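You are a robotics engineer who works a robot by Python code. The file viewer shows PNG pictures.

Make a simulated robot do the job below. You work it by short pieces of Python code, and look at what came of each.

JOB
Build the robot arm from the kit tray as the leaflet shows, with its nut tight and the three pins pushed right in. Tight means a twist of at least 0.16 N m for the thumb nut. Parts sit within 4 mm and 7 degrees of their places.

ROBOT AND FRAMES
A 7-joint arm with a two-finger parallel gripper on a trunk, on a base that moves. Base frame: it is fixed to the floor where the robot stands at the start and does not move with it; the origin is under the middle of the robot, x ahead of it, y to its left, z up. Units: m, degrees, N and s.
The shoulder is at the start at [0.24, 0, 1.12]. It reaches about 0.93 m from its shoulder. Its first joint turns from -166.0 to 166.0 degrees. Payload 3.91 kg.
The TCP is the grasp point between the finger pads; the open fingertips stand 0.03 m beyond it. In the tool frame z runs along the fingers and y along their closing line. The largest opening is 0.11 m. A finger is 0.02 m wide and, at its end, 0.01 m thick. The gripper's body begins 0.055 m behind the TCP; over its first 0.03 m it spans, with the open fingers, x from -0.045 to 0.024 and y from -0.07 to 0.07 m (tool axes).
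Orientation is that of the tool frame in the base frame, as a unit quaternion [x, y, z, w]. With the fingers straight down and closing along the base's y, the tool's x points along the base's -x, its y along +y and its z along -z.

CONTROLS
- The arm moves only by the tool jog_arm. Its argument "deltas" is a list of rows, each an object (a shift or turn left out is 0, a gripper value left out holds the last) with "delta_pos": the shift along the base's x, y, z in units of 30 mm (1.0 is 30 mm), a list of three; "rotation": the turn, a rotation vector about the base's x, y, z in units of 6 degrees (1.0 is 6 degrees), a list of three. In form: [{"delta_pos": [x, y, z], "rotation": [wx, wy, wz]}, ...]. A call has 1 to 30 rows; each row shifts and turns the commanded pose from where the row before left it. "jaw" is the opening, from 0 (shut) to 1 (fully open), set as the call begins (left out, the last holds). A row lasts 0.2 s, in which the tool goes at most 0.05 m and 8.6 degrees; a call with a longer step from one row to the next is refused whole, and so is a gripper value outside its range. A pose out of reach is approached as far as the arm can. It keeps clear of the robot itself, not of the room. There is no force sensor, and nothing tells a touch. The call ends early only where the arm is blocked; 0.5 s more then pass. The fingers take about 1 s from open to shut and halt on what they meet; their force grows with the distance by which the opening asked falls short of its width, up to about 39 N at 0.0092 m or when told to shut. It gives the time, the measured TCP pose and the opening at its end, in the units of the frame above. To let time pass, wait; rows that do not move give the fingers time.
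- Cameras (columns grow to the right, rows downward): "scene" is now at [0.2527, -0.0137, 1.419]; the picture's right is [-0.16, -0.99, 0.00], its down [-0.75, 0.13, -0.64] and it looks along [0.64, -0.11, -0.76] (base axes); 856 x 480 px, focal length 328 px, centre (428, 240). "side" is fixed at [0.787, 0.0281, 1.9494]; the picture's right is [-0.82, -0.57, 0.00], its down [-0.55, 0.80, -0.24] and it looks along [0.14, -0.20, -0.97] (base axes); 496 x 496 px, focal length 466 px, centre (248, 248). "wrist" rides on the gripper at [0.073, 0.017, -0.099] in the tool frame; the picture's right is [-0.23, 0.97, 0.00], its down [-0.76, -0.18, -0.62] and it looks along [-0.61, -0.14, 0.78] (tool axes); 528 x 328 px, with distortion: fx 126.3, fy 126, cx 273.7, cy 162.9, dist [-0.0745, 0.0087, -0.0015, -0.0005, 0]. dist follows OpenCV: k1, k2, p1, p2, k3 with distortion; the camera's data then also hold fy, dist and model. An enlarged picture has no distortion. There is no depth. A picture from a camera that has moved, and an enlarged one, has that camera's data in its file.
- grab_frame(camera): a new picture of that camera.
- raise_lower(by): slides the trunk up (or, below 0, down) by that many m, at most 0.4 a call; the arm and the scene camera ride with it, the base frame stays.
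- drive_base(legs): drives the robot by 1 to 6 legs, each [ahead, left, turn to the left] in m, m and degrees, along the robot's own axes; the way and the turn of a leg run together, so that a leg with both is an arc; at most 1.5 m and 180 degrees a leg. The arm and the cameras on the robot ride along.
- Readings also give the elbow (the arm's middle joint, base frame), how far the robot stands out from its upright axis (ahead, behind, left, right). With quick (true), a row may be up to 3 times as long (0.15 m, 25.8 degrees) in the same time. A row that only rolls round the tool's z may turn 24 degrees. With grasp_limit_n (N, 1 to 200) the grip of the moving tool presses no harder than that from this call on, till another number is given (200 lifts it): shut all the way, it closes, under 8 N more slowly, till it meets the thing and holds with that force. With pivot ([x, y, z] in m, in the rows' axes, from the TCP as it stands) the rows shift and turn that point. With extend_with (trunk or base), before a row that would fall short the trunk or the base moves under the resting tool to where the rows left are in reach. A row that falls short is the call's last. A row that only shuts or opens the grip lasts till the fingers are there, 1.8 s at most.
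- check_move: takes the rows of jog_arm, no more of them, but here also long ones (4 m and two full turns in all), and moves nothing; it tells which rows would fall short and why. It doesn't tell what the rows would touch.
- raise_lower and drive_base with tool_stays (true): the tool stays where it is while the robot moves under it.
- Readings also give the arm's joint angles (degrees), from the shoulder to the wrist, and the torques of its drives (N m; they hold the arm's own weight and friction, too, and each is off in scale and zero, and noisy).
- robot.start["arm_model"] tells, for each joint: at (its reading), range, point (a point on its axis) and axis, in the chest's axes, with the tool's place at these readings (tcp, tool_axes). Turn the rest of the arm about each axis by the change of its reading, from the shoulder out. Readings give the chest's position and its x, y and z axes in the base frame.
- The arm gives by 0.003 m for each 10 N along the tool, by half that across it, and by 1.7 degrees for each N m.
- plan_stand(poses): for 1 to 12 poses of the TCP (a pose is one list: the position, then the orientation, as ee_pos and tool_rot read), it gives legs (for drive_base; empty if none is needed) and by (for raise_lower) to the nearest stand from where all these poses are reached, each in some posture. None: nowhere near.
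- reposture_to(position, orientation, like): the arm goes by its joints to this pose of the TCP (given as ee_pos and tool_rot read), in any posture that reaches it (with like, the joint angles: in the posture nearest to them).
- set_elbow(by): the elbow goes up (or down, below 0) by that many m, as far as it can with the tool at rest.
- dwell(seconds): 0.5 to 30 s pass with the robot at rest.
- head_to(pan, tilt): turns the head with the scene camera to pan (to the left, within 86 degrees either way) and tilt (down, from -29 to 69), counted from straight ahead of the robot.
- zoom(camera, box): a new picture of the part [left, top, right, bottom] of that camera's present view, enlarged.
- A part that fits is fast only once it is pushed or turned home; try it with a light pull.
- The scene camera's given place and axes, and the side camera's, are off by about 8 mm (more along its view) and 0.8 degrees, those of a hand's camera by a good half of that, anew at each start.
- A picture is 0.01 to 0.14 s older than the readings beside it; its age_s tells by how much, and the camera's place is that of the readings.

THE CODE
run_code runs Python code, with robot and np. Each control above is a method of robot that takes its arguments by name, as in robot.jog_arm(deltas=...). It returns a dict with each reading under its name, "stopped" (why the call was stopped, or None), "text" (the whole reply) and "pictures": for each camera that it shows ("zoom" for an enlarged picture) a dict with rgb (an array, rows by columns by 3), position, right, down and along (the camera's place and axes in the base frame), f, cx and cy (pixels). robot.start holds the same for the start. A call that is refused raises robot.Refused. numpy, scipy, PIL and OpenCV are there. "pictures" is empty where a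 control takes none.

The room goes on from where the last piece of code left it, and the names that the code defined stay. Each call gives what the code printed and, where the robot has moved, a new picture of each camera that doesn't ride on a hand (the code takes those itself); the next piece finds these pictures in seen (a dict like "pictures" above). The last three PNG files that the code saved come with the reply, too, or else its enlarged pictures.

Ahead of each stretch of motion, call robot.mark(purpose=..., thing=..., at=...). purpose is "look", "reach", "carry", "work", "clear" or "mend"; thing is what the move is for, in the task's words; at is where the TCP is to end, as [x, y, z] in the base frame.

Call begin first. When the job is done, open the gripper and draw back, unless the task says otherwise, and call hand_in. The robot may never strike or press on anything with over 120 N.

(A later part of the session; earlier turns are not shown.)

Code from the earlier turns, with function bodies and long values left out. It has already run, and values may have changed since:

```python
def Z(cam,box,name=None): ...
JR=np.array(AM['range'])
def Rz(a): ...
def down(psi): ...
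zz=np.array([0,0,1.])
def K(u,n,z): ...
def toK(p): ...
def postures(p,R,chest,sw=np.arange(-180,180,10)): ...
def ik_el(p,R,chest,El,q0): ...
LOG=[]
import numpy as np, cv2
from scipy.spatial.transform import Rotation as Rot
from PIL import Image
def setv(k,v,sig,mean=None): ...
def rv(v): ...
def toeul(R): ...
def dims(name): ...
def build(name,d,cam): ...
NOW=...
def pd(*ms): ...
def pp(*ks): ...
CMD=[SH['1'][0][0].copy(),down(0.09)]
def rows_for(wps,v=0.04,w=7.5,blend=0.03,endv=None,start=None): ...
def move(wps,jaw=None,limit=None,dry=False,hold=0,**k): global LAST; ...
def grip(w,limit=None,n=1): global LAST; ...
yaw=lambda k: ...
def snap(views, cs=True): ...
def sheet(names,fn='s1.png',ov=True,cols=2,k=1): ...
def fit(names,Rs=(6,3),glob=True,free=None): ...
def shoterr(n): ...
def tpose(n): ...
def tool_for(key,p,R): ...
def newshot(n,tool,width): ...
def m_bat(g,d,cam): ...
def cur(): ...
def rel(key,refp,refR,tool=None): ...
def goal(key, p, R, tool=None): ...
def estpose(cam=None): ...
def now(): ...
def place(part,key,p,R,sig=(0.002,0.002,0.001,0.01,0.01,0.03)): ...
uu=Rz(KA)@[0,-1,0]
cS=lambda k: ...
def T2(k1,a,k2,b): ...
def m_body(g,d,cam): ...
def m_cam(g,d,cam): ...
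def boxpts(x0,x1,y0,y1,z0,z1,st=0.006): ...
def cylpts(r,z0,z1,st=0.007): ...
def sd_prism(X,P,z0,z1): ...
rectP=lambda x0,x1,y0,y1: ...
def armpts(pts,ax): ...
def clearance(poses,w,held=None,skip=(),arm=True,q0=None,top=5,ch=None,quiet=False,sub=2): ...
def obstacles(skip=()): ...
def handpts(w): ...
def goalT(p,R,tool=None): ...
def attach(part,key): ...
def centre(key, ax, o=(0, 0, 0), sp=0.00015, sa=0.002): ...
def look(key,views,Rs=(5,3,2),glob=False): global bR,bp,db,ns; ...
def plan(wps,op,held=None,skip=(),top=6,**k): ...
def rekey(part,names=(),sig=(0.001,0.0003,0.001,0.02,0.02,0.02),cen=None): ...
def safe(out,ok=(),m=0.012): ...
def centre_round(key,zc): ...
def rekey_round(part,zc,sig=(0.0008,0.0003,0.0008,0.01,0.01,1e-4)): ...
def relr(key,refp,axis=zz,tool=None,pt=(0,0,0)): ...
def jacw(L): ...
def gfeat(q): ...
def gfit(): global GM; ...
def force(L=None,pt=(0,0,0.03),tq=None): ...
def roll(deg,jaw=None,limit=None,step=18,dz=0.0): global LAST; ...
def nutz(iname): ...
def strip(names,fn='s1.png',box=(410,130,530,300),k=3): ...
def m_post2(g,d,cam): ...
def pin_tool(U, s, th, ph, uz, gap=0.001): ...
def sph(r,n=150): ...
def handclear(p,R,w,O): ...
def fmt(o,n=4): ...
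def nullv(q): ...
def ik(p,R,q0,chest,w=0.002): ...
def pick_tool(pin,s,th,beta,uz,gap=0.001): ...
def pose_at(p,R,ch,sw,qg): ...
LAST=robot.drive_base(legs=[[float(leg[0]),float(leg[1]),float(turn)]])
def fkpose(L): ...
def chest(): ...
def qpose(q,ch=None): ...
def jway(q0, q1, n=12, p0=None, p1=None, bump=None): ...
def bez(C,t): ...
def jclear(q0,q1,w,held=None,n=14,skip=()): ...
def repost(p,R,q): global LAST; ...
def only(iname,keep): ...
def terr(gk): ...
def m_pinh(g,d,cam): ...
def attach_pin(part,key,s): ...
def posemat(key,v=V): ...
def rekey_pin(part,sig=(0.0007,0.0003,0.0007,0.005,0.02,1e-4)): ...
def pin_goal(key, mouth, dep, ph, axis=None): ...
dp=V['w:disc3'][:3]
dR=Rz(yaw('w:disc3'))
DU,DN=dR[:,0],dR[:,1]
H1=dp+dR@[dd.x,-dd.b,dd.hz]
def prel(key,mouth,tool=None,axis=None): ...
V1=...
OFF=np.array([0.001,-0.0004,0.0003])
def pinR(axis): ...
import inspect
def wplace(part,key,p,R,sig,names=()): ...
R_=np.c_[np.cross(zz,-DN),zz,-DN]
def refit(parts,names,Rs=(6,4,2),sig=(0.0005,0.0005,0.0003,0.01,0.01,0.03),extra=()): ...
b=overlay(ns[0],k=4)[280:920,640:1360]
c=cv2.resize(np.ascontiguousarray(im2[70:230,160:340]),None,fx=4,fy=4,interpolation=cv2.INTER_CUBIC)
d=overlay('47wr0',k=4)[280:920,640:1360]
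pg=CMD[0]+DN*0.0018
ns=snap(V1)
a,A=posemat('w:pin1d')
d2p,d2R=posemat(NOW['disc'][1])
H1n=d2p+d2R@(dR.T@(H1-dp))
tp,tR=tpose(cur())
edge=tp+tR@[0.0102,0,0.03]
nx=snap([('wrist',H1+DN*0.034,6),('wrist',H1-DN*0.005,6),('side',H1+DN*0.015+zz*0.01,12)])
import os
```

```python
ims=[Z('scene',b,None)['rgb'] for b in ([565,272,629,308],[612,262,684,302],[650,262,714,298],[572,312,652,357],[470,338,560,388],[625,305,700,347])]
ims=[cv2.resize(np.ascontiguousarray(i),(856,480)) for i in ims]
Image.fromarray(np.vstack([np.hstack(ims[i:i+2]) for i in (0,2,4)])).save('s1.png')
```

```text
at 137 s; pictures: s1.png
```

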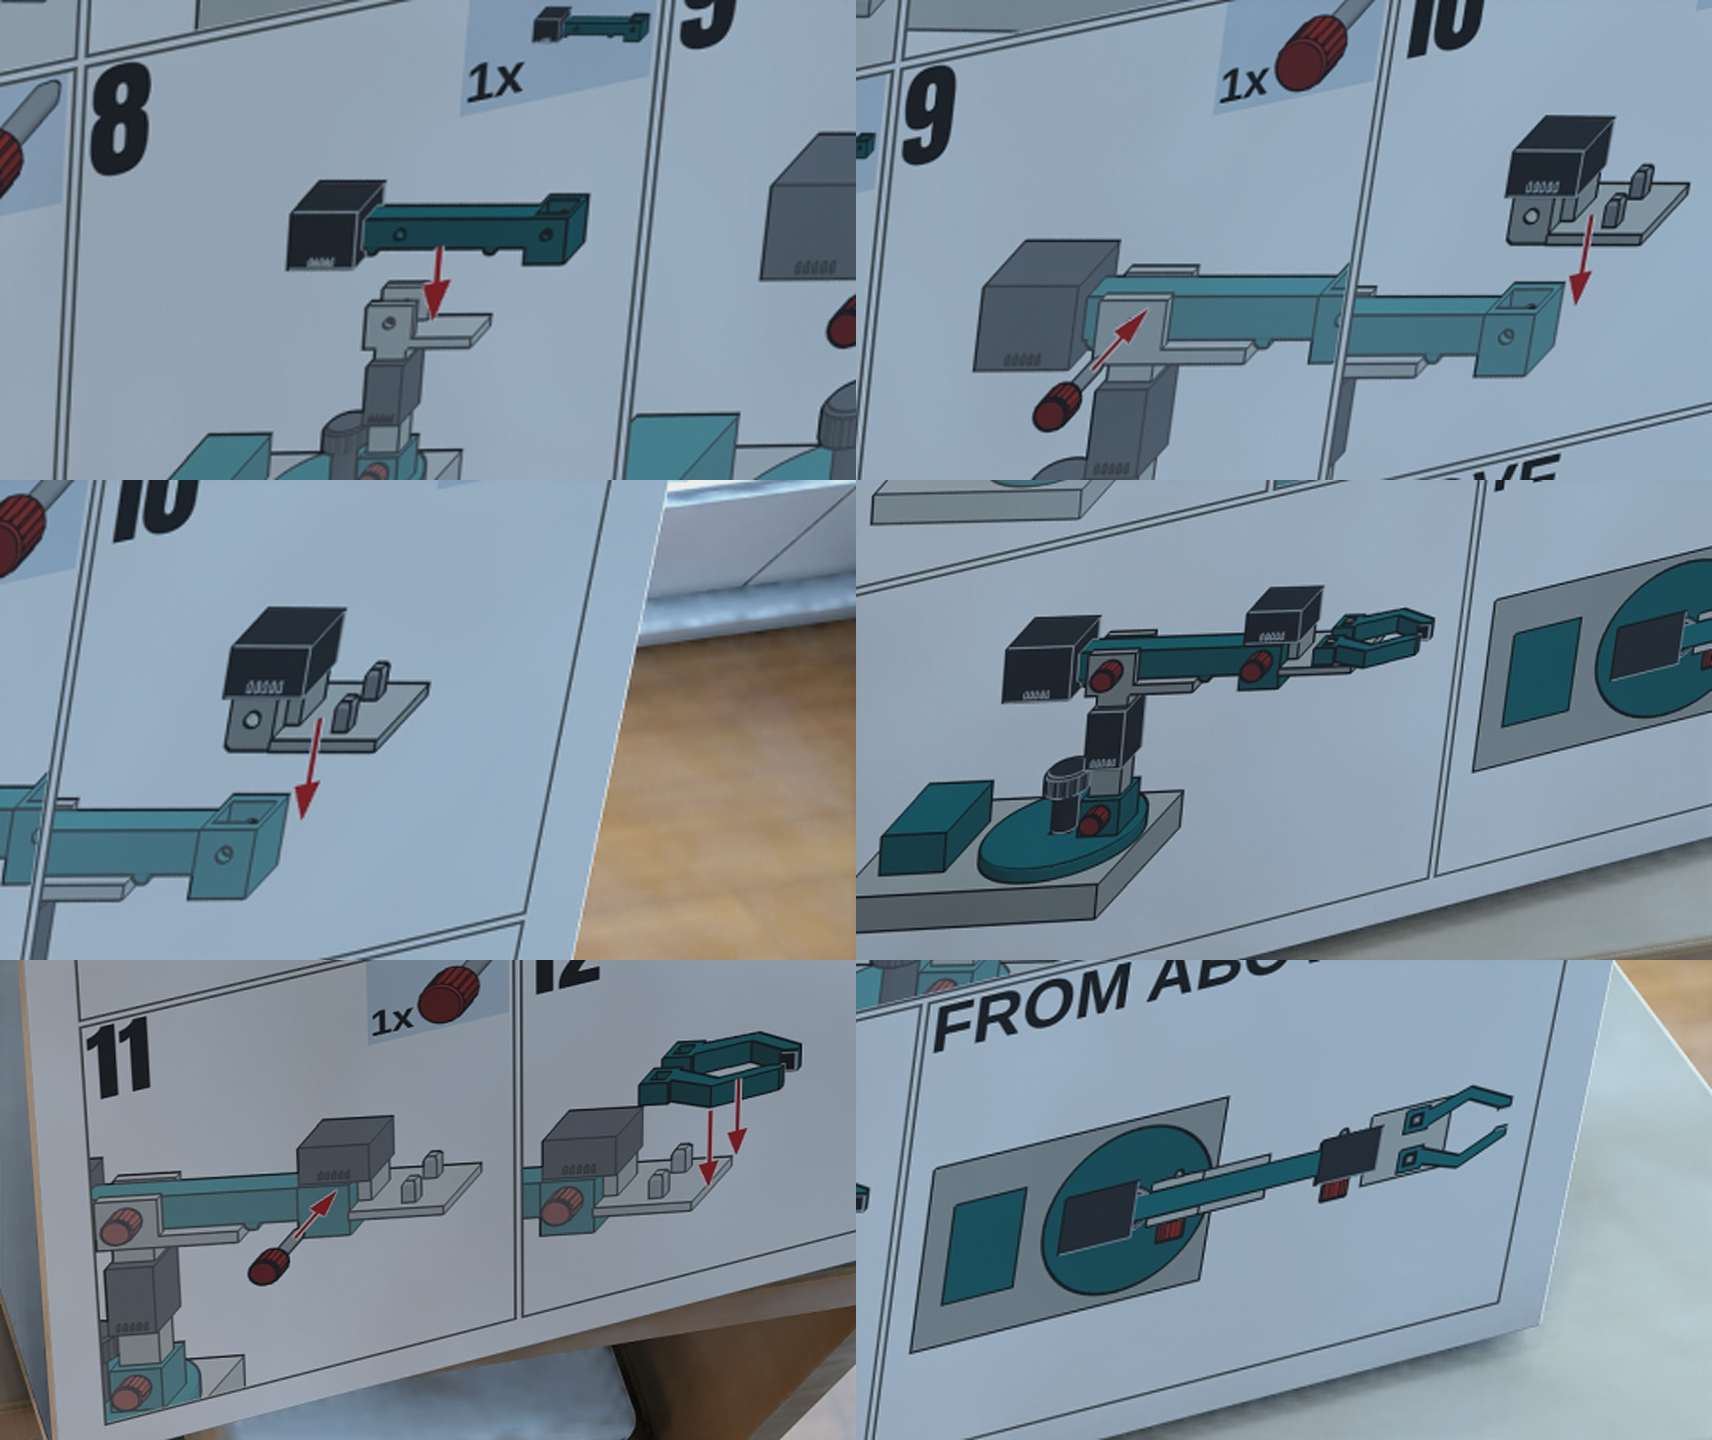

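```python
fp,fR=posemat('w:fore');fy=yaw('w:fore')
pp0,pR0=posemat(NOW['post'][1]);py=yaw(NOW['post'][1])
dpo=dims('post2');df=dims('fore')
tp_=pp0+pR0@[0,0,dpo.hz-df.hz]
print(tp_,toK(tp_))
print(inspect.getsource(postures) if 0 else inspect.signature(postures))
ch=chest()
for name,gx,gz,dpsi in [('servo cam+',-0.042,0.040,180),('beam cam-',0.035,0.044,0)]:
    P1=fp+fR@[gx,0,gz];R1=down(fy+dpsi);P2=tp_+pR0@[gx,0,gz];R2=down(py+dpsi)
    for lab,P,R in(('pick',P1,R1),('place',P2,R2)):
        for sw in (30,50,70):
            try:
                r=postures(P,R,ch,[sw]);print(name,lab,sw,r[0])
            except Exception as e:print(name,lab,sw,e)
```

```text
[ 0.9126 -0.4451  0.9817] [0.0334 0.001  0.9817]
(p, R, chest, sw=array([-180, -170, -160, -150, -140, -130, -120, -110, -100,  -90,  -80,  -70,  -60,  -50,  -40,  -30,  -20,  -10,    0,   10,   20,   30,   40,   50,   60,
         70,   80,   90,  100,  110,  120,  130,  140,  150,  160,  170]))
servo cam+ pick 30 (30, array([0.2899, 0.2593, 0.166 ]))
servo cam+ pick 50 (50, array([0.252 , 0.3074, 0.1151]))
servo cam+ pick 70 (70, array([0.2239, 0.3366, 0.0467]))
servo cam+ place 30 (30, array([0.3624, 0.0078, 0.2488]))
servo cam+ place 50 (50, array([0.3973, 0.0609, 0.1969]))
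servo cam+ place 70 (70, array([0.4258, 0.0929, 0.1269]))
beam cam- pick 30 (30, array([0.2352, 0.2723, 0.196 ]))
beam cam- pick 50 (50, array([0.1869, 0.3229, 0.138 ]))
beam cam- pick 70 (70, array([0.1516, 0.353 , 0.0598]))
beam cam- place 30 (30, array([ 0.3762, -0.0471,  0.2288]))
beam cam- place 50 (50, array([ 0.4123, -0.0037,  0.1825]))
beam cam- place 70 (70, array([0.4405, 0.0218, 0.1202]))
at 137 s; pictures: none, as the robot has not moved
```

```python
def qs(P,R,sw,ch=None):
    ch=ch or chest();q0=np.array(LAST['joint angles'],float);res=[]
    for j7 in (-120,0,120):
        qg=q0.copy();qg[6]=j7
        El=postures(P,R,ch,[sw])[0][1];q,e=ik_el(P,R,ch,El,qg)
        res.append((float(np.linalg.norm(e)),q))
    res.sort(key=lambda a:round(a[0],3));return res[0]
for name,gx,gz,dpsi in [('servo cam+',-0.042,0.040,180),('beam cam-',0.035,0.044,0)]:
    P1=fp+fR@[gx,0,gz];R1=down(fy+dpsi);P2=tp_+pR0@[gx,0,gz];R2=down(py+dpsi)
    for lab,P,R in(('pick',P1,R1),('place',P2,R2)):
        for sw in (30,50,70):
            e,q=qs(P,R,sw);print(name,lab,sw,round(e,4),q.round())
print(LAST['joint angles'])
for i in range(len(LOG)):
    L=LOG[i][2];print(i,round(L['time'],1) if 'time' in L else '',np.round(L['ee_pos'],3),np.round(L['joint angles']),round(L['width'],4))
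```

```text
servo cam+ pick 30 0.0 [ -57.  122.  144.   90.   43.   47. -174.]
servo cam+ pick 50 0.0 [-69. 112. 125.  90.  64.  58. 176.]
servo cam+ pick 70 0.0 [-75.  99. 109.  90.  80.  71. 171.]
servo cam+ place 30 0.0003 [ -7. 137. 133.  93.  35.  60.  37.]
servo cam+ place 50 0.0003 [-18. 125. 112.  93.  53.  70.  25.]
servo cam+ place 70 0.0003 [-22. 111.  97.  93.  69.  83.  18.]
beam cam- pick 30 0.0003 [-68. 127. 141. 104.  49.  41.   4.]
beam cam- pick 50 0.0004 [-80. 116. 123. 104.  68.  55.  -7.]
beam cam- pick 70 0.0004 [-87. 101. 108. 104.  83.  70. -11.]
beam cam- place 30 0.0001 [   5.  133.  137.   82.   33.   64. -147.]
beam cam- place 50 0.0 [  -5.  123.  116.   82.   52.   73. -157.]
beam cam- place 70 0.0 [ -10.  110.   99.   82.   69.   85. -164.]
[-31.8, 103.4, 106.6, 112.0, 83.5, 42.3, -78.6]
0  [ 0.612 -0.093  0.911] [-78.  99.  94. 141.  87.  80. 107.] 0.076
1  [ 0.611 -0.094  0.87 ] [-77.  97. 101. 141.  94.  78. 106.] 0.076
2  [ 0.611 -0.094  0.87 ] [-77.  97. 101. 141.  94.  78. 106.] 0.0574
3  [ 0.883 -0.316  0.921] [-21. 100. 102.  79.  78.  81.  22.] 0.0574
4  [ 0.881 -0.317  0.913] [-21. 100. 102.  79.  78.  80.  21.] 0.0574
5  [ 0.883 -0.317  0.907] [-21.  99. 102.  79.  79.  80.  21.] 0.0574
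6  [ 0.881 -0.318  0.899] [-21.  99. 103.  79.  79.  79.  21.] 0.0574
7  [ 0.882 -0.317  0.897] [-21.  99. 103.  79.  79.  79.  21.] 0.0675
8  [ 0.665 -0.211  0.894] [-51. 106. 102. 131.  85.  71.  -5.] 0.0675
9  [ 0.666 -0.21   0.872] [-50. 105. 105. 130.  88.  69.  -6.] 0.0675
10  [ 0.666 -0.21   0.872] [-50. 105. 105. 130.  88.  69.  -6.] 0.0483
11  [ 0.88  -0.317  0.918] [-22.  96.  97.  79.  82.  84. 110.] 0.0483
12  [ 0.882 -0.318  0.912] [-21.  96.  98.  79.  83.  84. 111.] 0.0483
13  [ 0.882 -0.318  0.912] [-22.  96.  97.  79.  83.  84. 111.] 0.0483
14  [ 0.88  -0.316  0.911] [-22.  96.  98.  80.  83.  83. 110.] 0.0483
15  [ 0.88  -0.317  0.9  ] [-22.  95.  98.  80.  84.  82. 110.] 0.0483
16  [ 0.88  -0.316  0.898] [-22.  95.  98.  80.  84.  83. 110.] 0.0597
17  [ 0.737 -0.046  0.905] [-68. 106. 102. 116.  81.  73. -61.] 0.0597
18  [ 0.737 -0.046  0.874] [-67. 103. 105. 116.  84.  71. -62.] 0.046
19  [ 0.737 -0.046  0.874] [-67. 103. 105. 116.  84.  71. -62.] 0.0307
20  [ 0.911 -0.444  0.92 ] [ 1. 95. 99. 53. 81. 86. 24.] 0.0307
21  [ 0.912 -0.447  0.901] [  3.  93. 100.  50.  82.  86.  25.] 0.0307
22  [ 0.912 -0.447  0.9  ] [  3.  93. 100.  50.  82.  86.  25.] 0.0475
23  [ 0.85  -0.177  0.912] [-41. 103. 103.  94.  77.  76. -70.] 0.0475
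24  [ 0.849 -0.179  0.89 ] [-40. 102. 105.  94.  79.  75. -70.] 0.0475
25  [ 0.849 -0.179  0.89 ] [-40. 102. 105.  94.  79.  75. -70.] 0.0308
26  [ 0.904 -0.414  0.946] [  -3.  104.  110.   61.   68.   80. -160.] 0.0308
27  [ 0.903 -0.414  0.942] [  -3.  104.  110.   61.   68.   80. -160.] 0.0308
28  [ 0.903 -0.413  0.937] [  -4.  104.  110.   61.   68.   79. -161.] 0.0308
29  [ 0.904 -0.413  0.933] [  -4.  104.  111.   61.   68.   79. -161.] 0.0308
30  [ 0.904 -0.413  0.933] [  -3.  103.  111.   61.   68.   80. -161.] 0.0308
31  [ 0.903 -0.414  0.933] [ -5.  98. 100.  61.  78.  85.   8.] 0.0308
32  [ 0.902 -0.414  0.932] [ -5.  94.  94.  61.  84.  88. 163.] 0.0308
33  [ 0.905 -0.412  0.932] [ -5.  94.  95.  60.  84.  88. 163.] 0.044
34  [ 0.902 -0.414  0.93 ] [  -4.  102.  109.   61.   70.   80. -162.] 0.044
35  [ 0.902 -0.414  0.93 ] [  -4.  102.  109.   61.   70.   80. -162.] 0.0308
36  [ 0.903 -0.412  0.929] [ -6.  94.  94.  61.  84.  88. 163.] 0.0307
37  [ 0.903 -0.412  0.929] [ -6.  94.  94.  61.  84.  88. 163.] 0.0447
38  [ 0.904 -0.415  0.931] [  -3.  103.  110.   61.   69.   80. -161.] 0.0447
39  [ 0.904 -0.415  0.931] [  -3.  103.  110.   61.   69.   80. -161.] 0.0309
40  [ 0.903 -0.414  0.929] [-5. 95. 96. 61. 82. 87. 97.] 0.0309
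41  [ 0.903 -0.415  0.929] [ -6.  94.  95.  61.  84.  88. 163.] 0.0309
42  [ 0.903 -0.412  0.928] [ -6.  94.  95.  62.  84.  88. 163.] 0.0438
43  [ 0.904 -0.413  0.928] [  -4.  101.  107.   61.   72.   81. -146.] 0.0438
44  [ 0.904 -0.412  0.929] [  -4.  101.  107.   61.   72.   81. -146.] 0.0309
45  [ 0.903 -0.413  0.928] [ -5.  98. 102.  61.  77.  84. -57.] 0.0309
46  [ 0.903 -0.413  0.928] [ -5.  98. 101.  61.  77.  84. -46.] 0.0307
47  [ 0.903 -0.413  0.928] [ -5.  98. 101.  61.  77.  84. -46.] 0.0498
48  [0.789 0.025 1.012] [ -70.  108.   91.  100.   72.   86. -136.] 0.0498
49  [0.787 0.028 0.953] [ -70.  103.   95.  102.   78.   82. -138.] 0.0498
50  [0.787 0.028 0.953] [ -70.  104.   95.  102.   78.   82. -138.] 0.0309
51  [0.791 0.011 1.051] [ -68.  111.   88.   98.   69.   90. -137.] 0.0309
52  [ 0.91  -0.445  1.031] [   3.  106.  101.   48.   71.   93. -152.] 0.0309
53  [ 0.91  -0.443  1.016] [   3.  105.  101.   50.   72.   91. -154.] 0.0309
54  [ 0.909 -0.444  0.993] [   2.  103.  102.   51.   73.   89. -154.] 0.0309
55  [ 0.91  -0.443  0.991] [   2.  103.  102.   51.   73.   89. -154.] 0.0462
56  [ 0.91  -0.445  1.076] [   6.  108.  100.   42.   70.   97. -150.] 0.0462
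57  [ 0.739 -0.073  1.053] [ -76.   96.   80.   98.   49.  101. -130.] 0.0301
58  [0.538 0.1   0.919] [-117.   90.  122.   90.   -3.   78.  -58.] 0.0301
59  [0.548 0.094 0.874] [-115.   86.  124.   87.   -1.   78.  -56.] 0.0301
60  [0.548 0.095 0.874] [-115.   86.  124.   87.   -1.   78.  -56.] 0.0168
61  [0.548 0.096 0.935] [-116.   93.  122.   93.   -6.   77.  -58.] 0.0168
62  [ 0.827 -0.415  0.97 ] [-42. 107.  97. 120.  75.  46. -75.] 0.0168
63  [ 0.837 -0.45   0.901] [-34. 103. 106. 117.  85.  40. -81.] 0.0168
64  [ 0.85  -0.447  0.904] [-34. 102. 106. 114.  82.  42. -77.] 0.0168
65  [ 0.858 -0.445  0.903] [-33. 102. 106. 113.  82.  42. -77.] 0.0168
66  [ 0.877 -0.441  0.904] [-30. 103. 106. 108.  80.  46. -75.] 0.0168
67  [ 0.878 -0.442  0.905] [-30. 103. 106. 109.  80.  46. -76.] 0.0216
68  [ 0.862 -0.443  0.904] [-32. 104. 107. 114.  85.  42. -80.] 0.0216
69  [ 0.862 -0.443  0.904] [-32. 104. 107. 114.  85.  42. -80.] 0.0
70  [ 0.868 -0.442  0.903] [-32. 104. 107. 112.  84.  42. -79.] 0.0
71  [ 0.869 -0.443  0.904] [-32. 103. 107. 112.  84.  42. -79.] 0.0
at 137 s; pictures: none, as the robot has not moved
```

```python
GX,GZ=0.034,0.0412
P1=fp+fR@[GX,0,GZ];R1=down(fy)
p0,R0=CMD[0].copy(),CMD[1].copy()
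def slerp(Ra,Rb,t): return rv(Rot.from_matrix(Rb@Ra.T).as_rotvec()*t)@Ra
w1=(p0-DN*0.004-R0[:,2]*0.002,R0)
w2=(p0-DN*0.006-R0[:,2]*0.07-DU*0.004,R0)
w3=(K(-0.12,-0.055,1.0),slerp(R0,R1,0.3))
w4=(K(-0.44,-0.085,0.99),slerp(R0,R1,0.95))
w5=(P1-OFF+[0,0,0.06],R1)
w6=(P1-OFF,R1)
wps=[w1,w2,w3,w4,w5,w6]
out,q=plan(wps,0.04,top=14,v=0.04,w=6,blend=0.04)
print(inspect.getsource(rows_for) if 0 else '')
rows,poses=rows_for(wps,v=0.04,w=6,blend=0.04)
for p,R in poses:print(toK(p).round(3),end=' ')
```

```text
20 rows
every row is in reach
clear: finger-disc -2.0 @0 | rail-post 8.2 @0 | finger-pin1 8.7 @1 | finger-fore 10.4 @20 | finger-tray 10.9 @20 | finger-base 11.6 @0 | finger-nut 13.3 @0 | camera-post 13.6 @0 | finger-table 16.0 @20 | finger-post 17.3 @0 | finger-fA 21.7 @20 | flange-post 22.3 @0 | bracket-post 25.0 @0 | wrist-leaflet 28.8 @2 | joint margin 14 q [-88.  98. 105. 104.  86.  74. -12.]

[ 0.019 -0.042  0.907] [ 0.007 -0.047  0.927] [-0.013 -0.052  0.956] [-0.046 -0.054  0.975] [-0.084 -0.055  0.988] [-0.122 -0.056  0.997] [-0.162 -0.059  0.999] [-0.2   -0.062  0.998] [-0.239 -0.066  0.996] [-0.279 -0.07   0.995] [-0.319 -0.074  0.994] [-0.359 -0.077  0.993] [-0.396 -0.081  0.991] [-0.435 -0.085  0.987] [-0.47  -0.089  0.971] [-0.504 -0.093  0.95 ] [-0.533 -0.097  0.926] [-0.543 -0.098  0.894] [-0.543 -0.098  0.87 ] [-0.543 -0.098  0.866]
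at 137 s; pictures: scene, side
```

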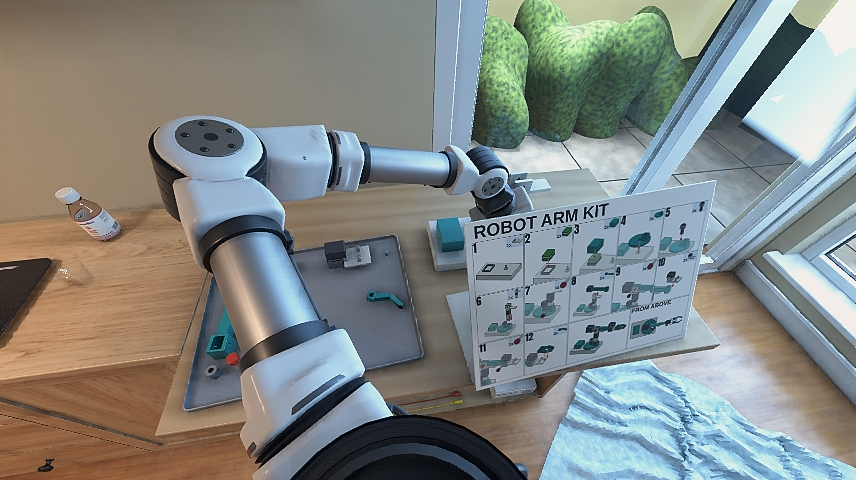

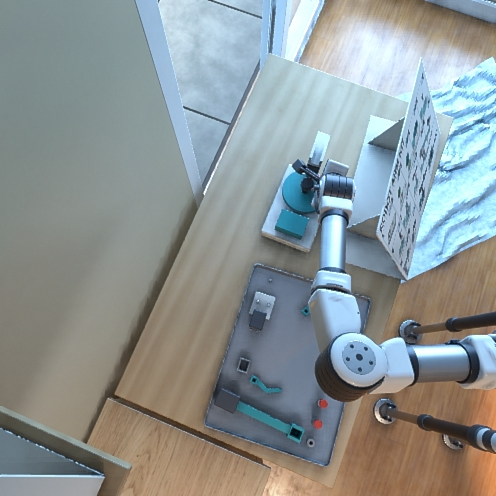

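```python
out,q=plan([w1,w2],0.0,top=5,v=0.025,w=6,blend=0.003)
robot.mark(purpose='clear',thing='pin 1',at=[float(x) for x in w2[0]])
move([w1,w2],v=0.025,w=6,blend=0.003)
ns=snap([('wrist',H1,3),('wrist',H1+zz*0.04,1.6),('scene',K(0.05,0,0.99),5),('side',K(0.03,0,0.93),6)])
refit(['disc','post'],ns,extra=['w:pin1d'])
sheet(ns,ov=False)
w5=(P1-OFF+[0,0,0.055],R1)
out,q=plan([w3,w4,w5,w6],0.04,top=8,v=0.04,w=6,blend=0.04)
```

```text
4 rows
every row is in reach
clear: finger-pin1 -0.9 @0 | finger-disc 7.2 @0 | rail-post 8.2 @0 | finger-nut 13.6 @0 | camera-post 13.6 @0 | joint margin 16 q [-40. 108.  99. 118.  76.  46. -75.]
t 138.6 stop None ee [0.8479, -0.4083, 0.965] err [-0.7  1.9 -0.7] [-0.07  0.06  0.18] w 0.0 
  q [-40.5, 108.2, 99.0, 117.4, 76.2, 46.4, -74.8] tq [1.45, 15.67, -9.7, -2.12, -0.13, -0.61, 0.08] elbow [0.6062, -0.0345, 1.2396] chest z 1.1311
51wr0 | cov 39 0.50 | disc 78 0.88 | base 34 0.57 | post 56 0.32 | nut 32 1.18 | pin1 10 0.25 | padP 15 1.85 | padM 13 2.04
51wr1 | cov 33 0.72 | disc 46 0.57 | base 49 0.22 | post 31 0.33 | fB 3 0.32 | nut 17 0.92 | pin1 10 0.41 | padP 11 1.44 | padM 8 1.80
51sc2 | cov 19 0.44 | post 73 0.31
51si3 | cov 5 0.68 | disc 48 0.53 | base 21 0.16 | post 194 0.36 | nut 18 0.26
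shot 51 tool-cmd [0.54 2.25 0.17] [0.01 0.04 0.14] camread-cmd [0.8  2.27 0.2 ] [0.01 0.06 0.18] ee-cmd [-0.66  1.94 -0.68]
w:disc_51 [ 0.9037 -0.4131  0.8523] [ -0.35   0.29 -75.63]
w:post_51 [ 0.9128 -0.4453  0.8651] [  0.04  -0.16 -74.39]
18 rows
every row is in reach
clear: finger-fore 10.4 @18 | finger-tray 10.9 @18 | finger-table 16.0 @18 | finger-fA 21.7 @18 | finger-post 26.2 @0 | finger-nut 33.7 @0 | rail-post 34.4 @0 | wrist-leaflet 40.5 @0 | joint margin 14 q [-88.  98. 105. 104.  86.  74. -12.]
at 139 s; pictures: scene, side, s1.png
```

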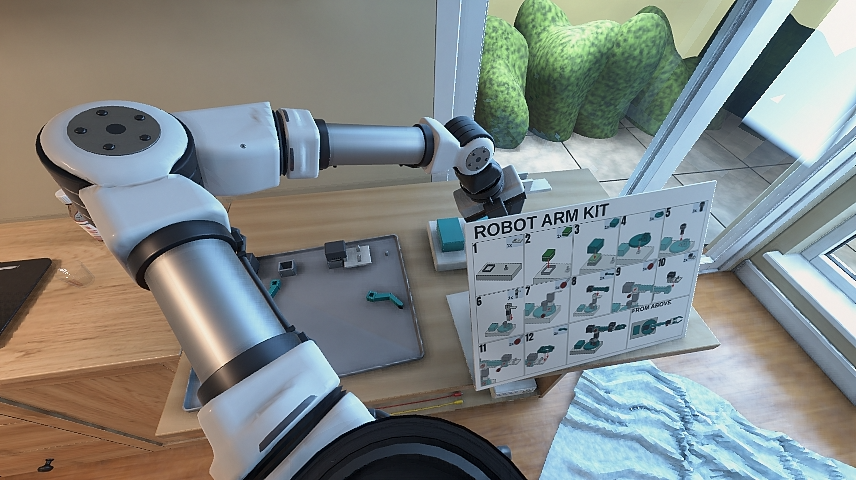

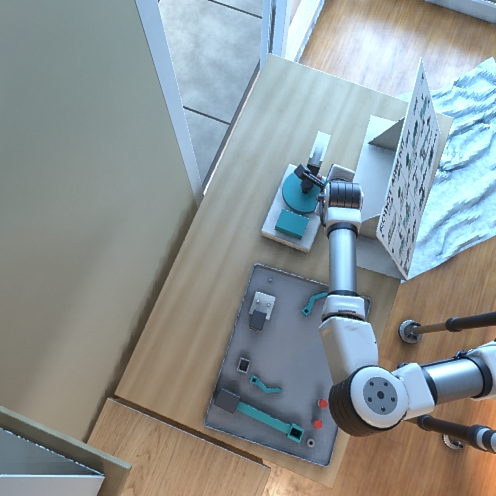

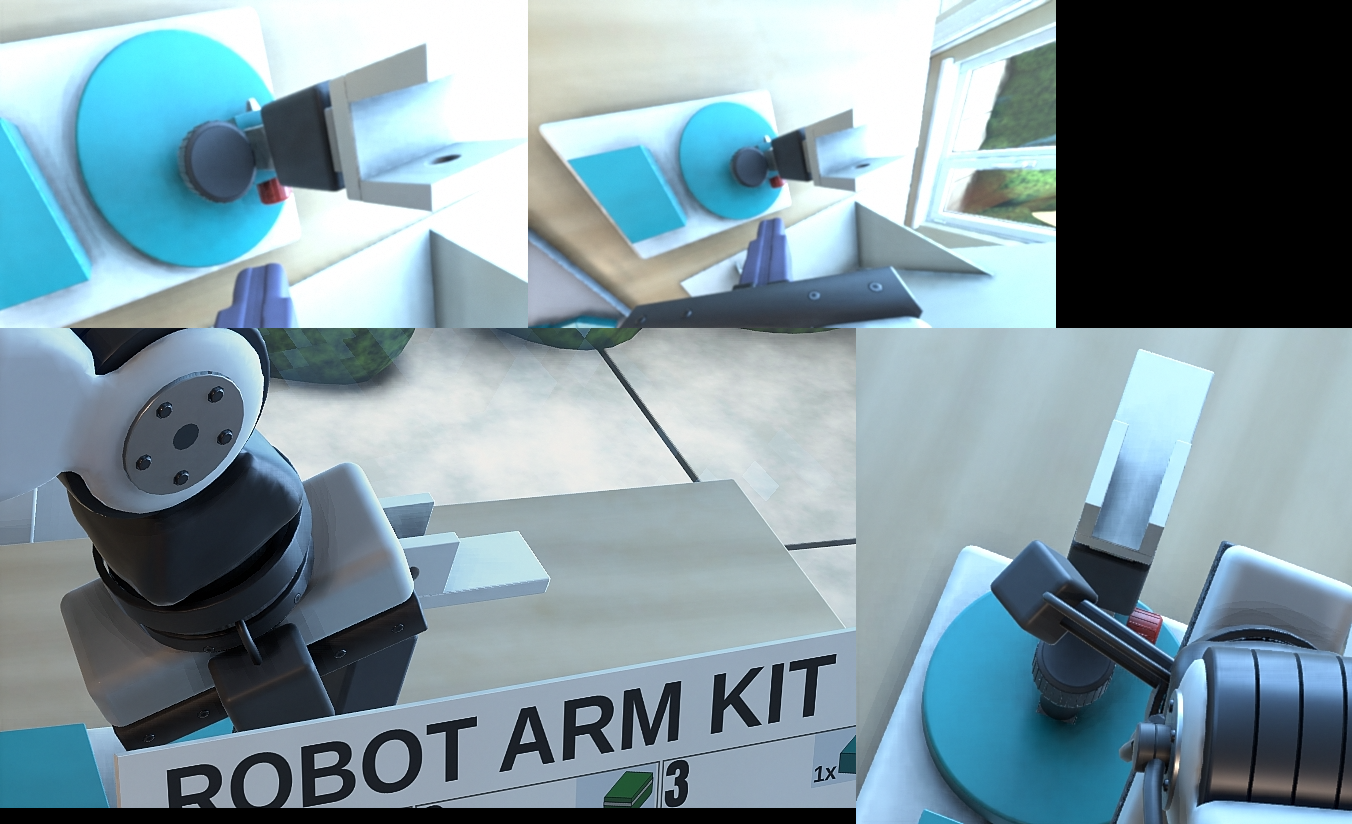

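```python
robot.mark(purpose='reach',thing='forearm',at=[float(x) for x in P1])
move([w3,w4,w5,w6],jaw=0.04,limit=200,v=0.04,w=6,blend=0.04)
VF=[('wrist',fp+fR@[-0.035,0,0.03],2.2),('wrist',fp+fR@[0.02,0,0.03],3),('wrist',fp+fR@[0.09,0,0.03],4),('side',fp+fR@[0.02,0,0.03],4)]
ns=snap(VF)
fit(ns,(6,4,2),glob=False,free=['s:'+cur(),'w:fore']);shoterr(cur());pp('w:fore')
sheet(ns,k=1.5)
force()
```

```text
t 142.6 stop None ee [0.6873, 0.0961, 0.8686] err [-0.2  0.9  3.1] [-0.11 -0.01 -0.07] w 0.0401 
  q [-87.3, 100.5, 107.3, 103.6, 83.2, 70.9, -11.0] tq [0.72, 19.32, -9.84, -1.31, 0.04, -0.23, -0.09] elbow [0.3425, 0.0671, 1.1876] chest z 1.1306
52wr0 | fore 82 0.21 | fA 65 0.35 | padP 9 0.63 | padM 8 0.26
52wr1 | fore 108 0.29 | fA 72 0.34 | padP 26 1.34 | padM 46 0.57
52wr2 | fore 46 0.29 | fA 3 0.36 | padP 18 1.86 | padM 53 0.89
52si3 | fore 10 0.80 | fA 68 0.36 | pin2 10 0.42
shot 52 tool-cmd [-0.    1.58  2.36] [-0.14  0.04 -0.08] camread-cmd [0.32 1.26 2.96] [-0.17  0.02 -0.06] ee-cmd [-0.17  0.88  3.07]
w:fore [0.7219 0.1011 0.8246] [   0.      0.   -169.81]
force by hand u,n,z [-0.1  0.2 -1.1] j7 -0.01
at 143 s; pictures: scene, side, s1.png
```

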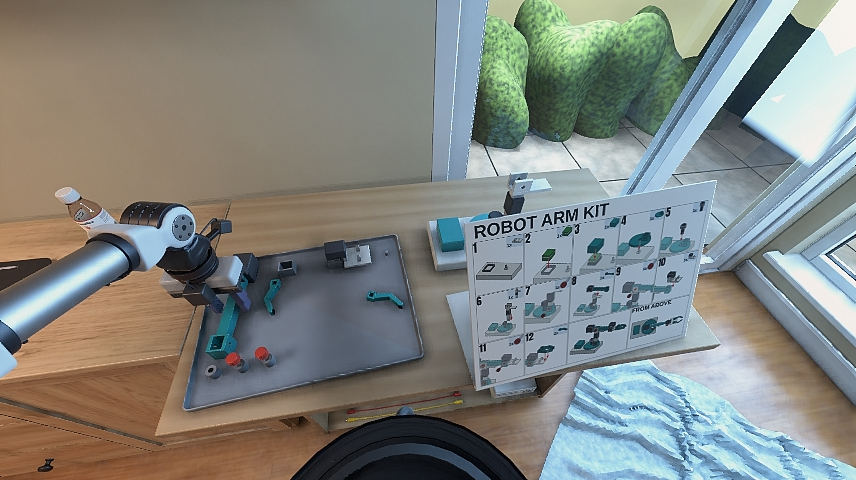

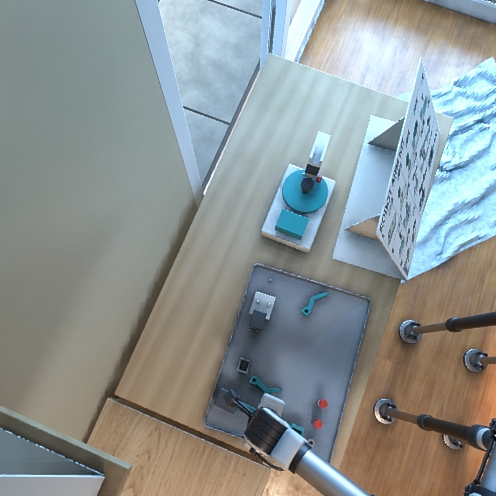

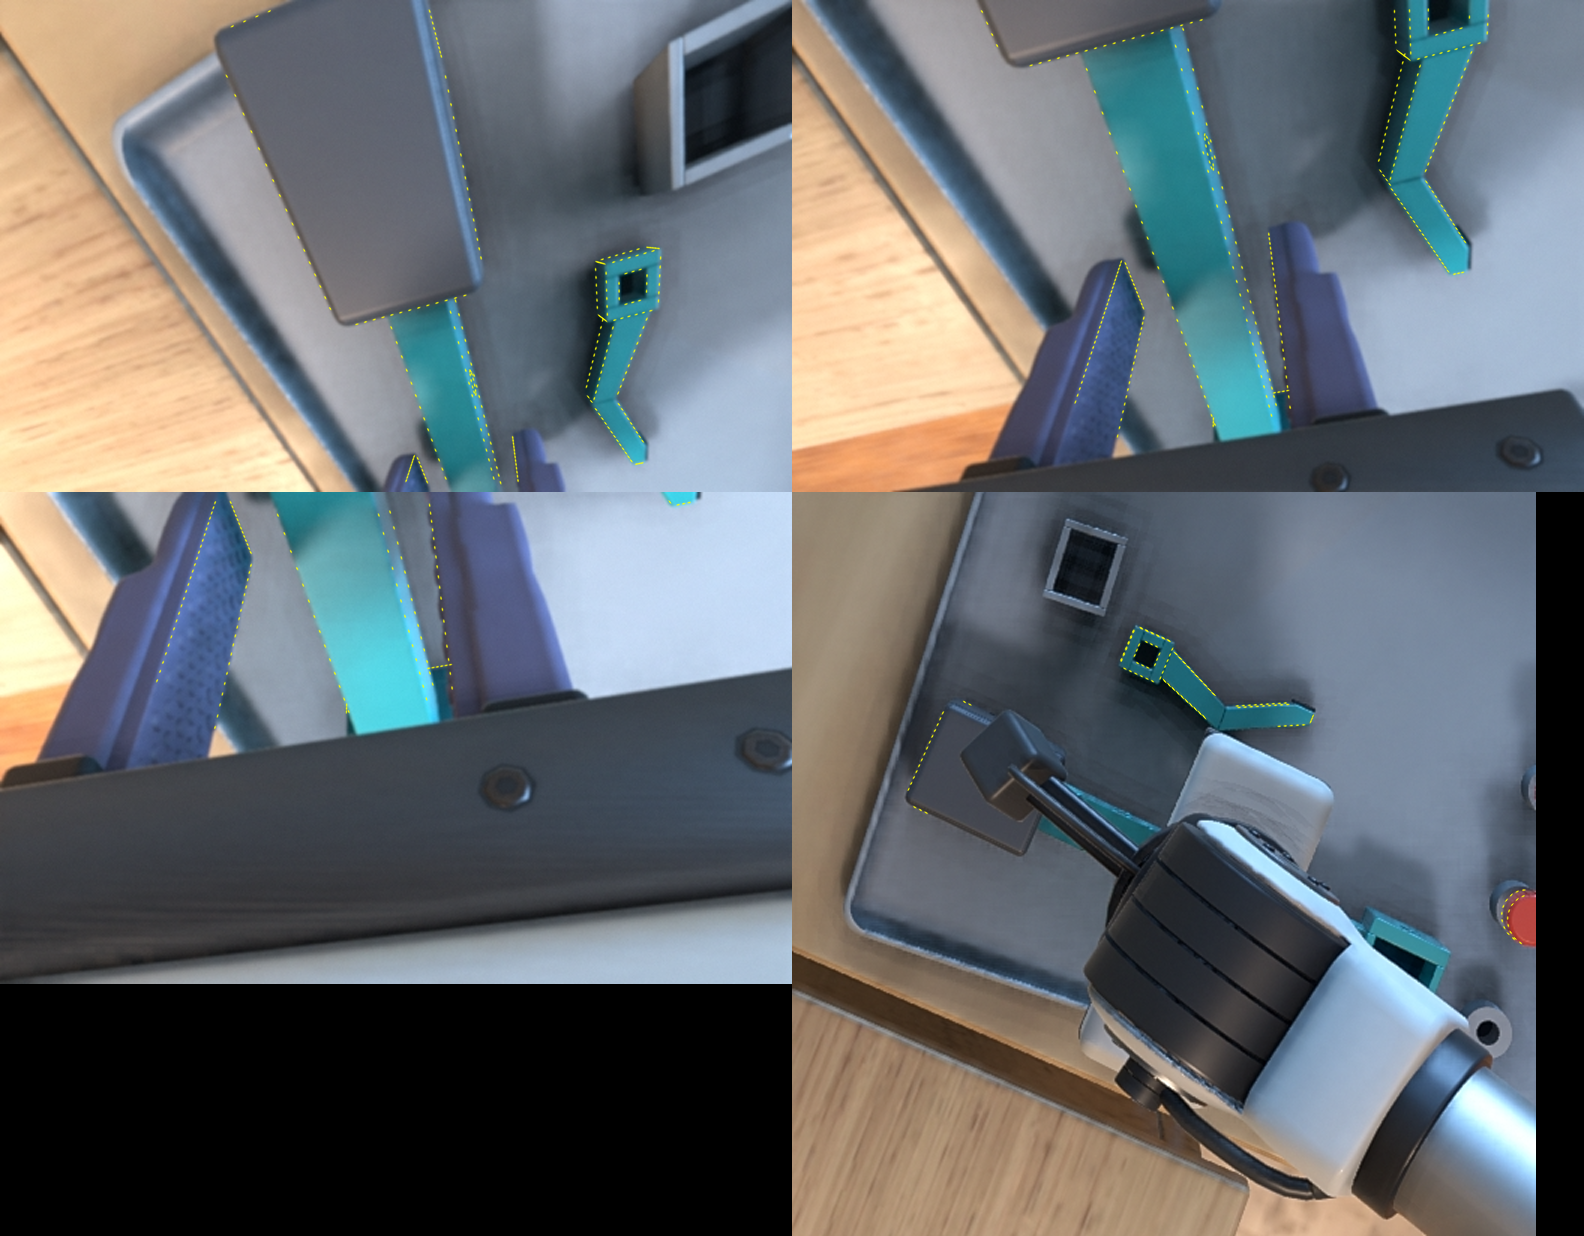

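```python
n52=ns
ns=snap([('scene',K(0.05,0,0.99),6),('scene',K(0.03,0,0.95),4),('side',K(0.04,0,0.95),6),('scene',fp+fR@[0.02,0,0.02],6),('scene',K(-0.49,-0.2,0.85),6),('scene',K(-0.33,-0.03,0.85),5)])
refit(['disc','post'],ns,extra=['w:pin1d'])
sheet(ns,ov=False)
```

```text
53sc0 | cov 10 0.61 | disc 13 1.03 | base 9 0.46 | post 262 0.29 | nut 22 0.39
53sc1 | cov 111 0.33 | disc 14 0.65 | base 39 0.13 | post 183 0.26 | nut 15 0.13
53si2 | disc 123 0.51 | base 44 0.36 | post 267 0.45 | nut 68 0.47 | pin1 33 0.61
53sc3 | fore 102 0.34 | fA 120 0.40 | padP 23 0.55 | padM 23 0.21
53sc4 | fore 156 0.29 | fA 3 0.07 | pin2 42 0.39 | pin3 43 0.69
53sc5 | base 17 0.08 | wr 207 0.31 | fA 95 0.43 | fB 110 0.14
shot 53 tool-cmd [-0.28  1.18  2.55] [-0.18  0.01 -0.08] camread-cmd [0.32 1.26 2.96] [-0.17  0.02 -0.06] ee-cmd [-0.17  0.88  3.07]
w:disc_53 [ 0.9038 -0.4131  0.8523] [ -0.76   0.32 -76.58]
w:post_53 [ 0.9125 -0.4452  0.8652] [ -0.    -0.12 -74.3 ]
at 143 s; pictures: s1.png
```

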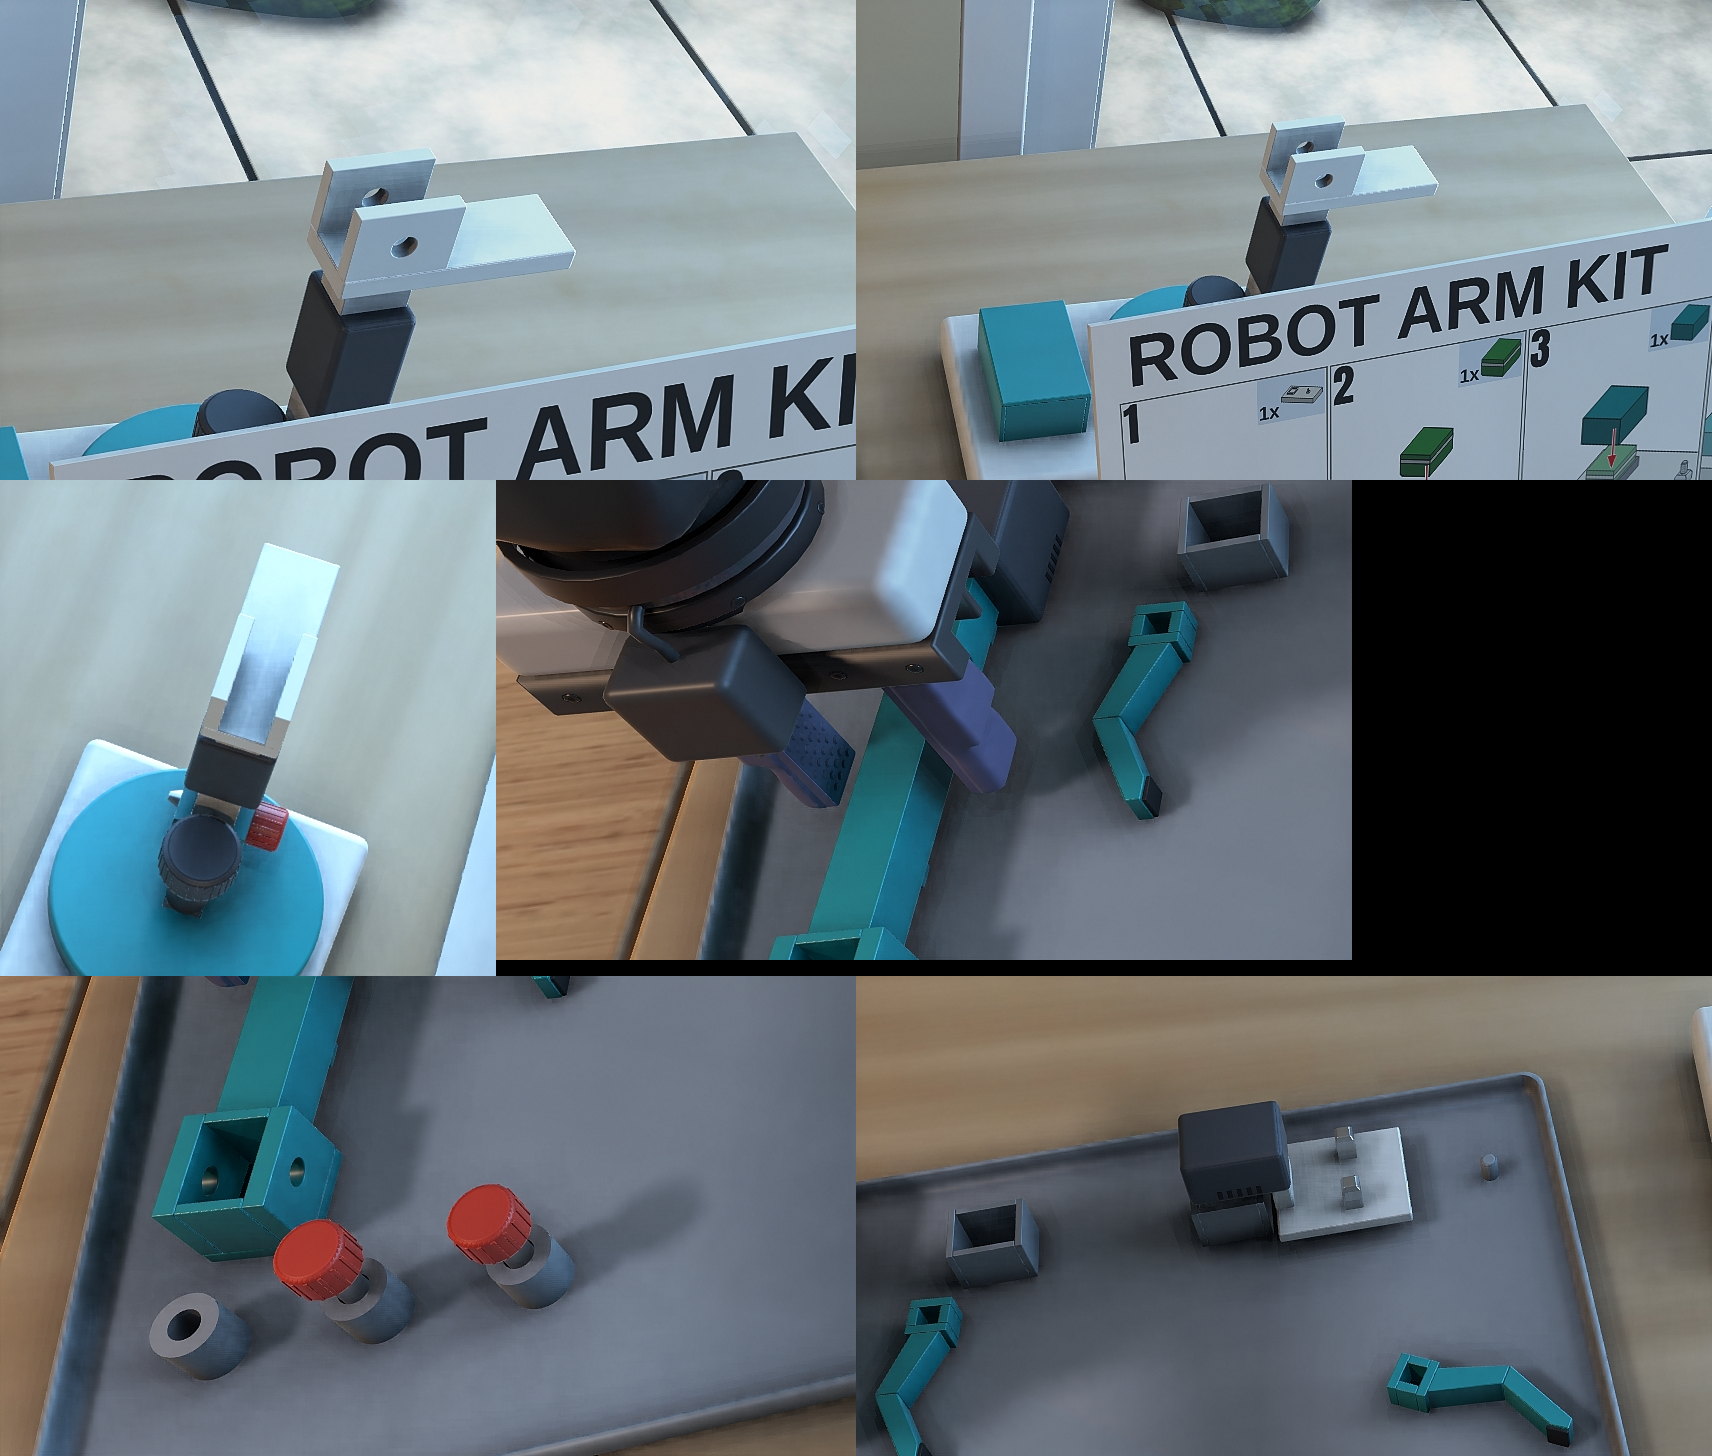

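```python
grip(0.0,limit=200)
attach('fore','t:fore')
ns=snap(VF)
kF='t:fore'
fit(ns,(8,5,3,2),glob=False,free=['s:'+cur(),kF]);shoterr(cur())
a,A=posemat(kF);print(a*1000,np.degrees(Rot.from_matrix(A@np.array([[-1,0,0],[0,1,0],[0,0,-1.]]).T).as_rotvec()))
force()
sheet(ns)
```

```text
t 143.3 stop None ee [0.6868, 0.0961, 0.8675] err [-0.7  0.9  2. ] [-0.11 -0.01 -0.07] w 0.0177 
  q [-87.2, 100.5, 107.3, 103.5, 83.2, 70.9, -11.0] tq [0.43, 19.99, -10.12, -1.29, -0.05, -0.01, -0.03] elbow [0.3425, 0.0671, 1.1876] chest z 1.1302
t:fore [0.0349 0.0015 0.0428] [179.8387  -0.0323 179.8973]
54wr0 | fore 71 0.58 | fA 64 0.33 | padP 4 0.47 | padM 5 0.81
54wr1 | fore 63 0.59 | fA 71 0.34 | padP 17 0.34 | padM 30 1.08
54wr2 | fore 10 0.14 | padP 17 0.40 | padM 38 1.45
54si3 | fore 10 0.27 | fA 67 0.37 | pin2 10 0.40
shot 54 tool-cmd [0.63 1.4  2.26] [-0.14  0.02 -0.06] camread-cmd [0.98 1.48 2.41] [-0.15  0.02 -0.06] ee-cmd [-0.67  0.88  1.97]
[34.1993  0.9814 36.8104] [ 2.6034 -0.6032  0.2348]
force by hand u,n,z [-0.2 -0.8  0.7] j7 0.05
at 143 s; pictures: scene, side, s1.png
```

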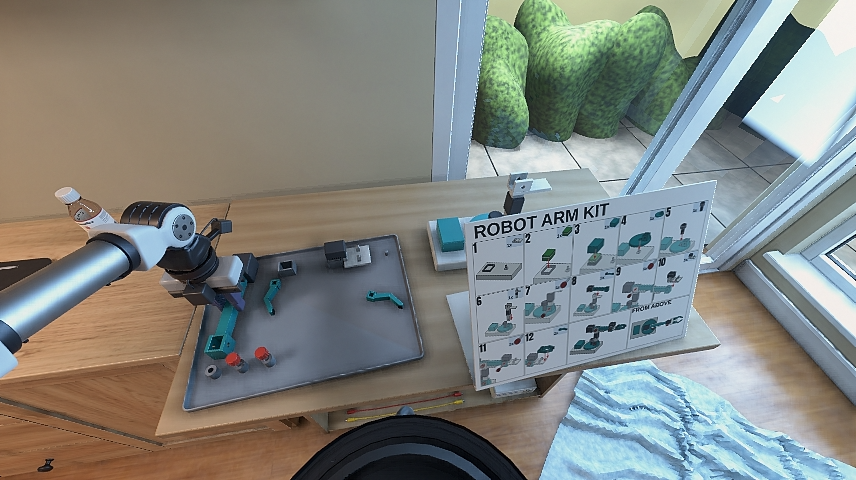

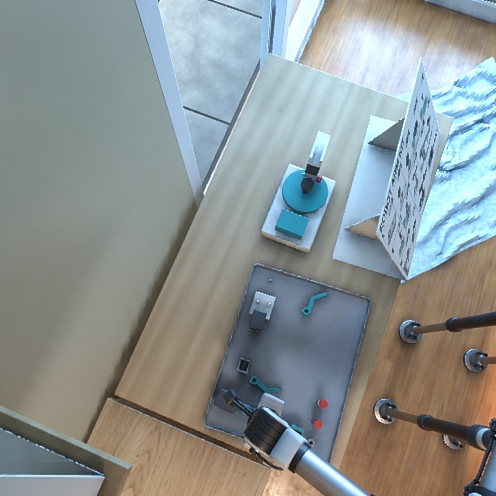

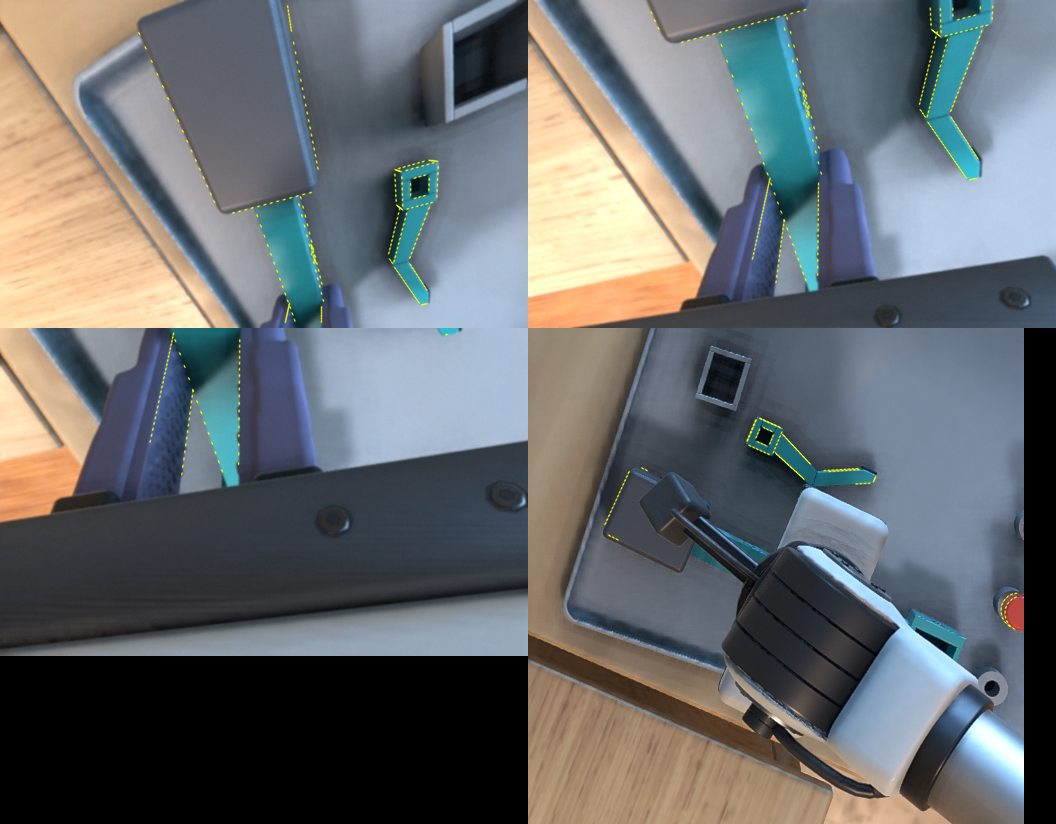

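```python
tp,tR=tpose(cur());fp,fR=posemat('w:fore')
a=tR.T@(fp-tp);A=tR.T@fR;print(a)
setv(kF,[a[0],0,a[2],*toeul(A)],[0.001,0.0005,0.0003,0.002,0.002,0.005])
centre(kF,(0,1,0),(GX,0,0.022))
fit(ns,(4,3,2),glob=False,free=['s:'+cur(),kF]);shoterr(cur())
def inhand(k,ref=np.array([[-1,0,0],[0,1,0],[0,0,-1.]])):
    a,A=posemat(k);print(k,(a*1000).round(2),np.degrees(Rot.from_matrix(A@ref.T).as_rotvec()).round(2))
inhand(kF)
pp0,pR0=posemat(NOW['post'][1]);dpo=dims('post2');df=dims('fore')
FT=pp0+pR0@[0,0,dpo.hz-df.hz];FR=Rz(yaw(NOW['post'][1]))
ph,Rh=tool_for(kF,FT+[0,0,0.036],FR);print(toK(ph))
p0,R0=CMD[0].copy(),CMD[1].copy()
wps=[(p0+[0,0,0.05],R0),(K(-0.46,-0.07,1.0),slerp(R0,Rh,0.3)),(K(-0.24,-0.02,1.07),slerp(R0,Rh,0.85)),(ph-OFF-uu*0.06+[0,0,0.018],Rh),(ph-OFF,Rh)]
out,q=plan(wps,0.0177,held='fore',skip=('fore',),top=12,v=0.04,w=7,blend=0.04)
```

```text
[0.0341 0.0015 0.0432]
54wr0 | fore 77 0.38 | fA 64 0.34 | padP 10 0.40 | padM 5 0.81
54wr1 | fore 71 0.31 | fA 71 0.33 | padP 26 0.37 | padM 29 1.07
54wr2 | fore 13 0.31 | padP 19 0.40 | padM 37 1.45
54si3 | fore 10 0.76 | fA 67 0.37 | pin2 10 0.40
shot 54 tool-cmd [0.66 1.41 2.27] [-0.14  0.03 -0.08] camread-cmd [0.98 1.48 2.41] [-0.15  0.02 -0.06] ee-cmd [-0.67  0.88  1.97]
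t:fore [34.02  0.05 43.17] [0.07 0.04 0.07]
[0.0672 0.0025 1.0608]
24 rows
every row is in reach
clear: held-tray -2.4 @0 | held-table 2.7 @0 | finger-tray 10.9 @0 | held-post 12.2 @24 | held-holder1 14.7 @0 | finger-post 15.9 @23.5 | finger-table 16.0 @0 | held-pin2 17.6 @3 | held-holder2 20.0 @2 | finger-fA 32.7 @0 | held-fA 38.8 @1.5 | held-pin3 40.3 @4 | joint margin 8 q [ -10.  110.   93.   81.   70.   90. -164.]
at 143 s; pictures: scene, side
```

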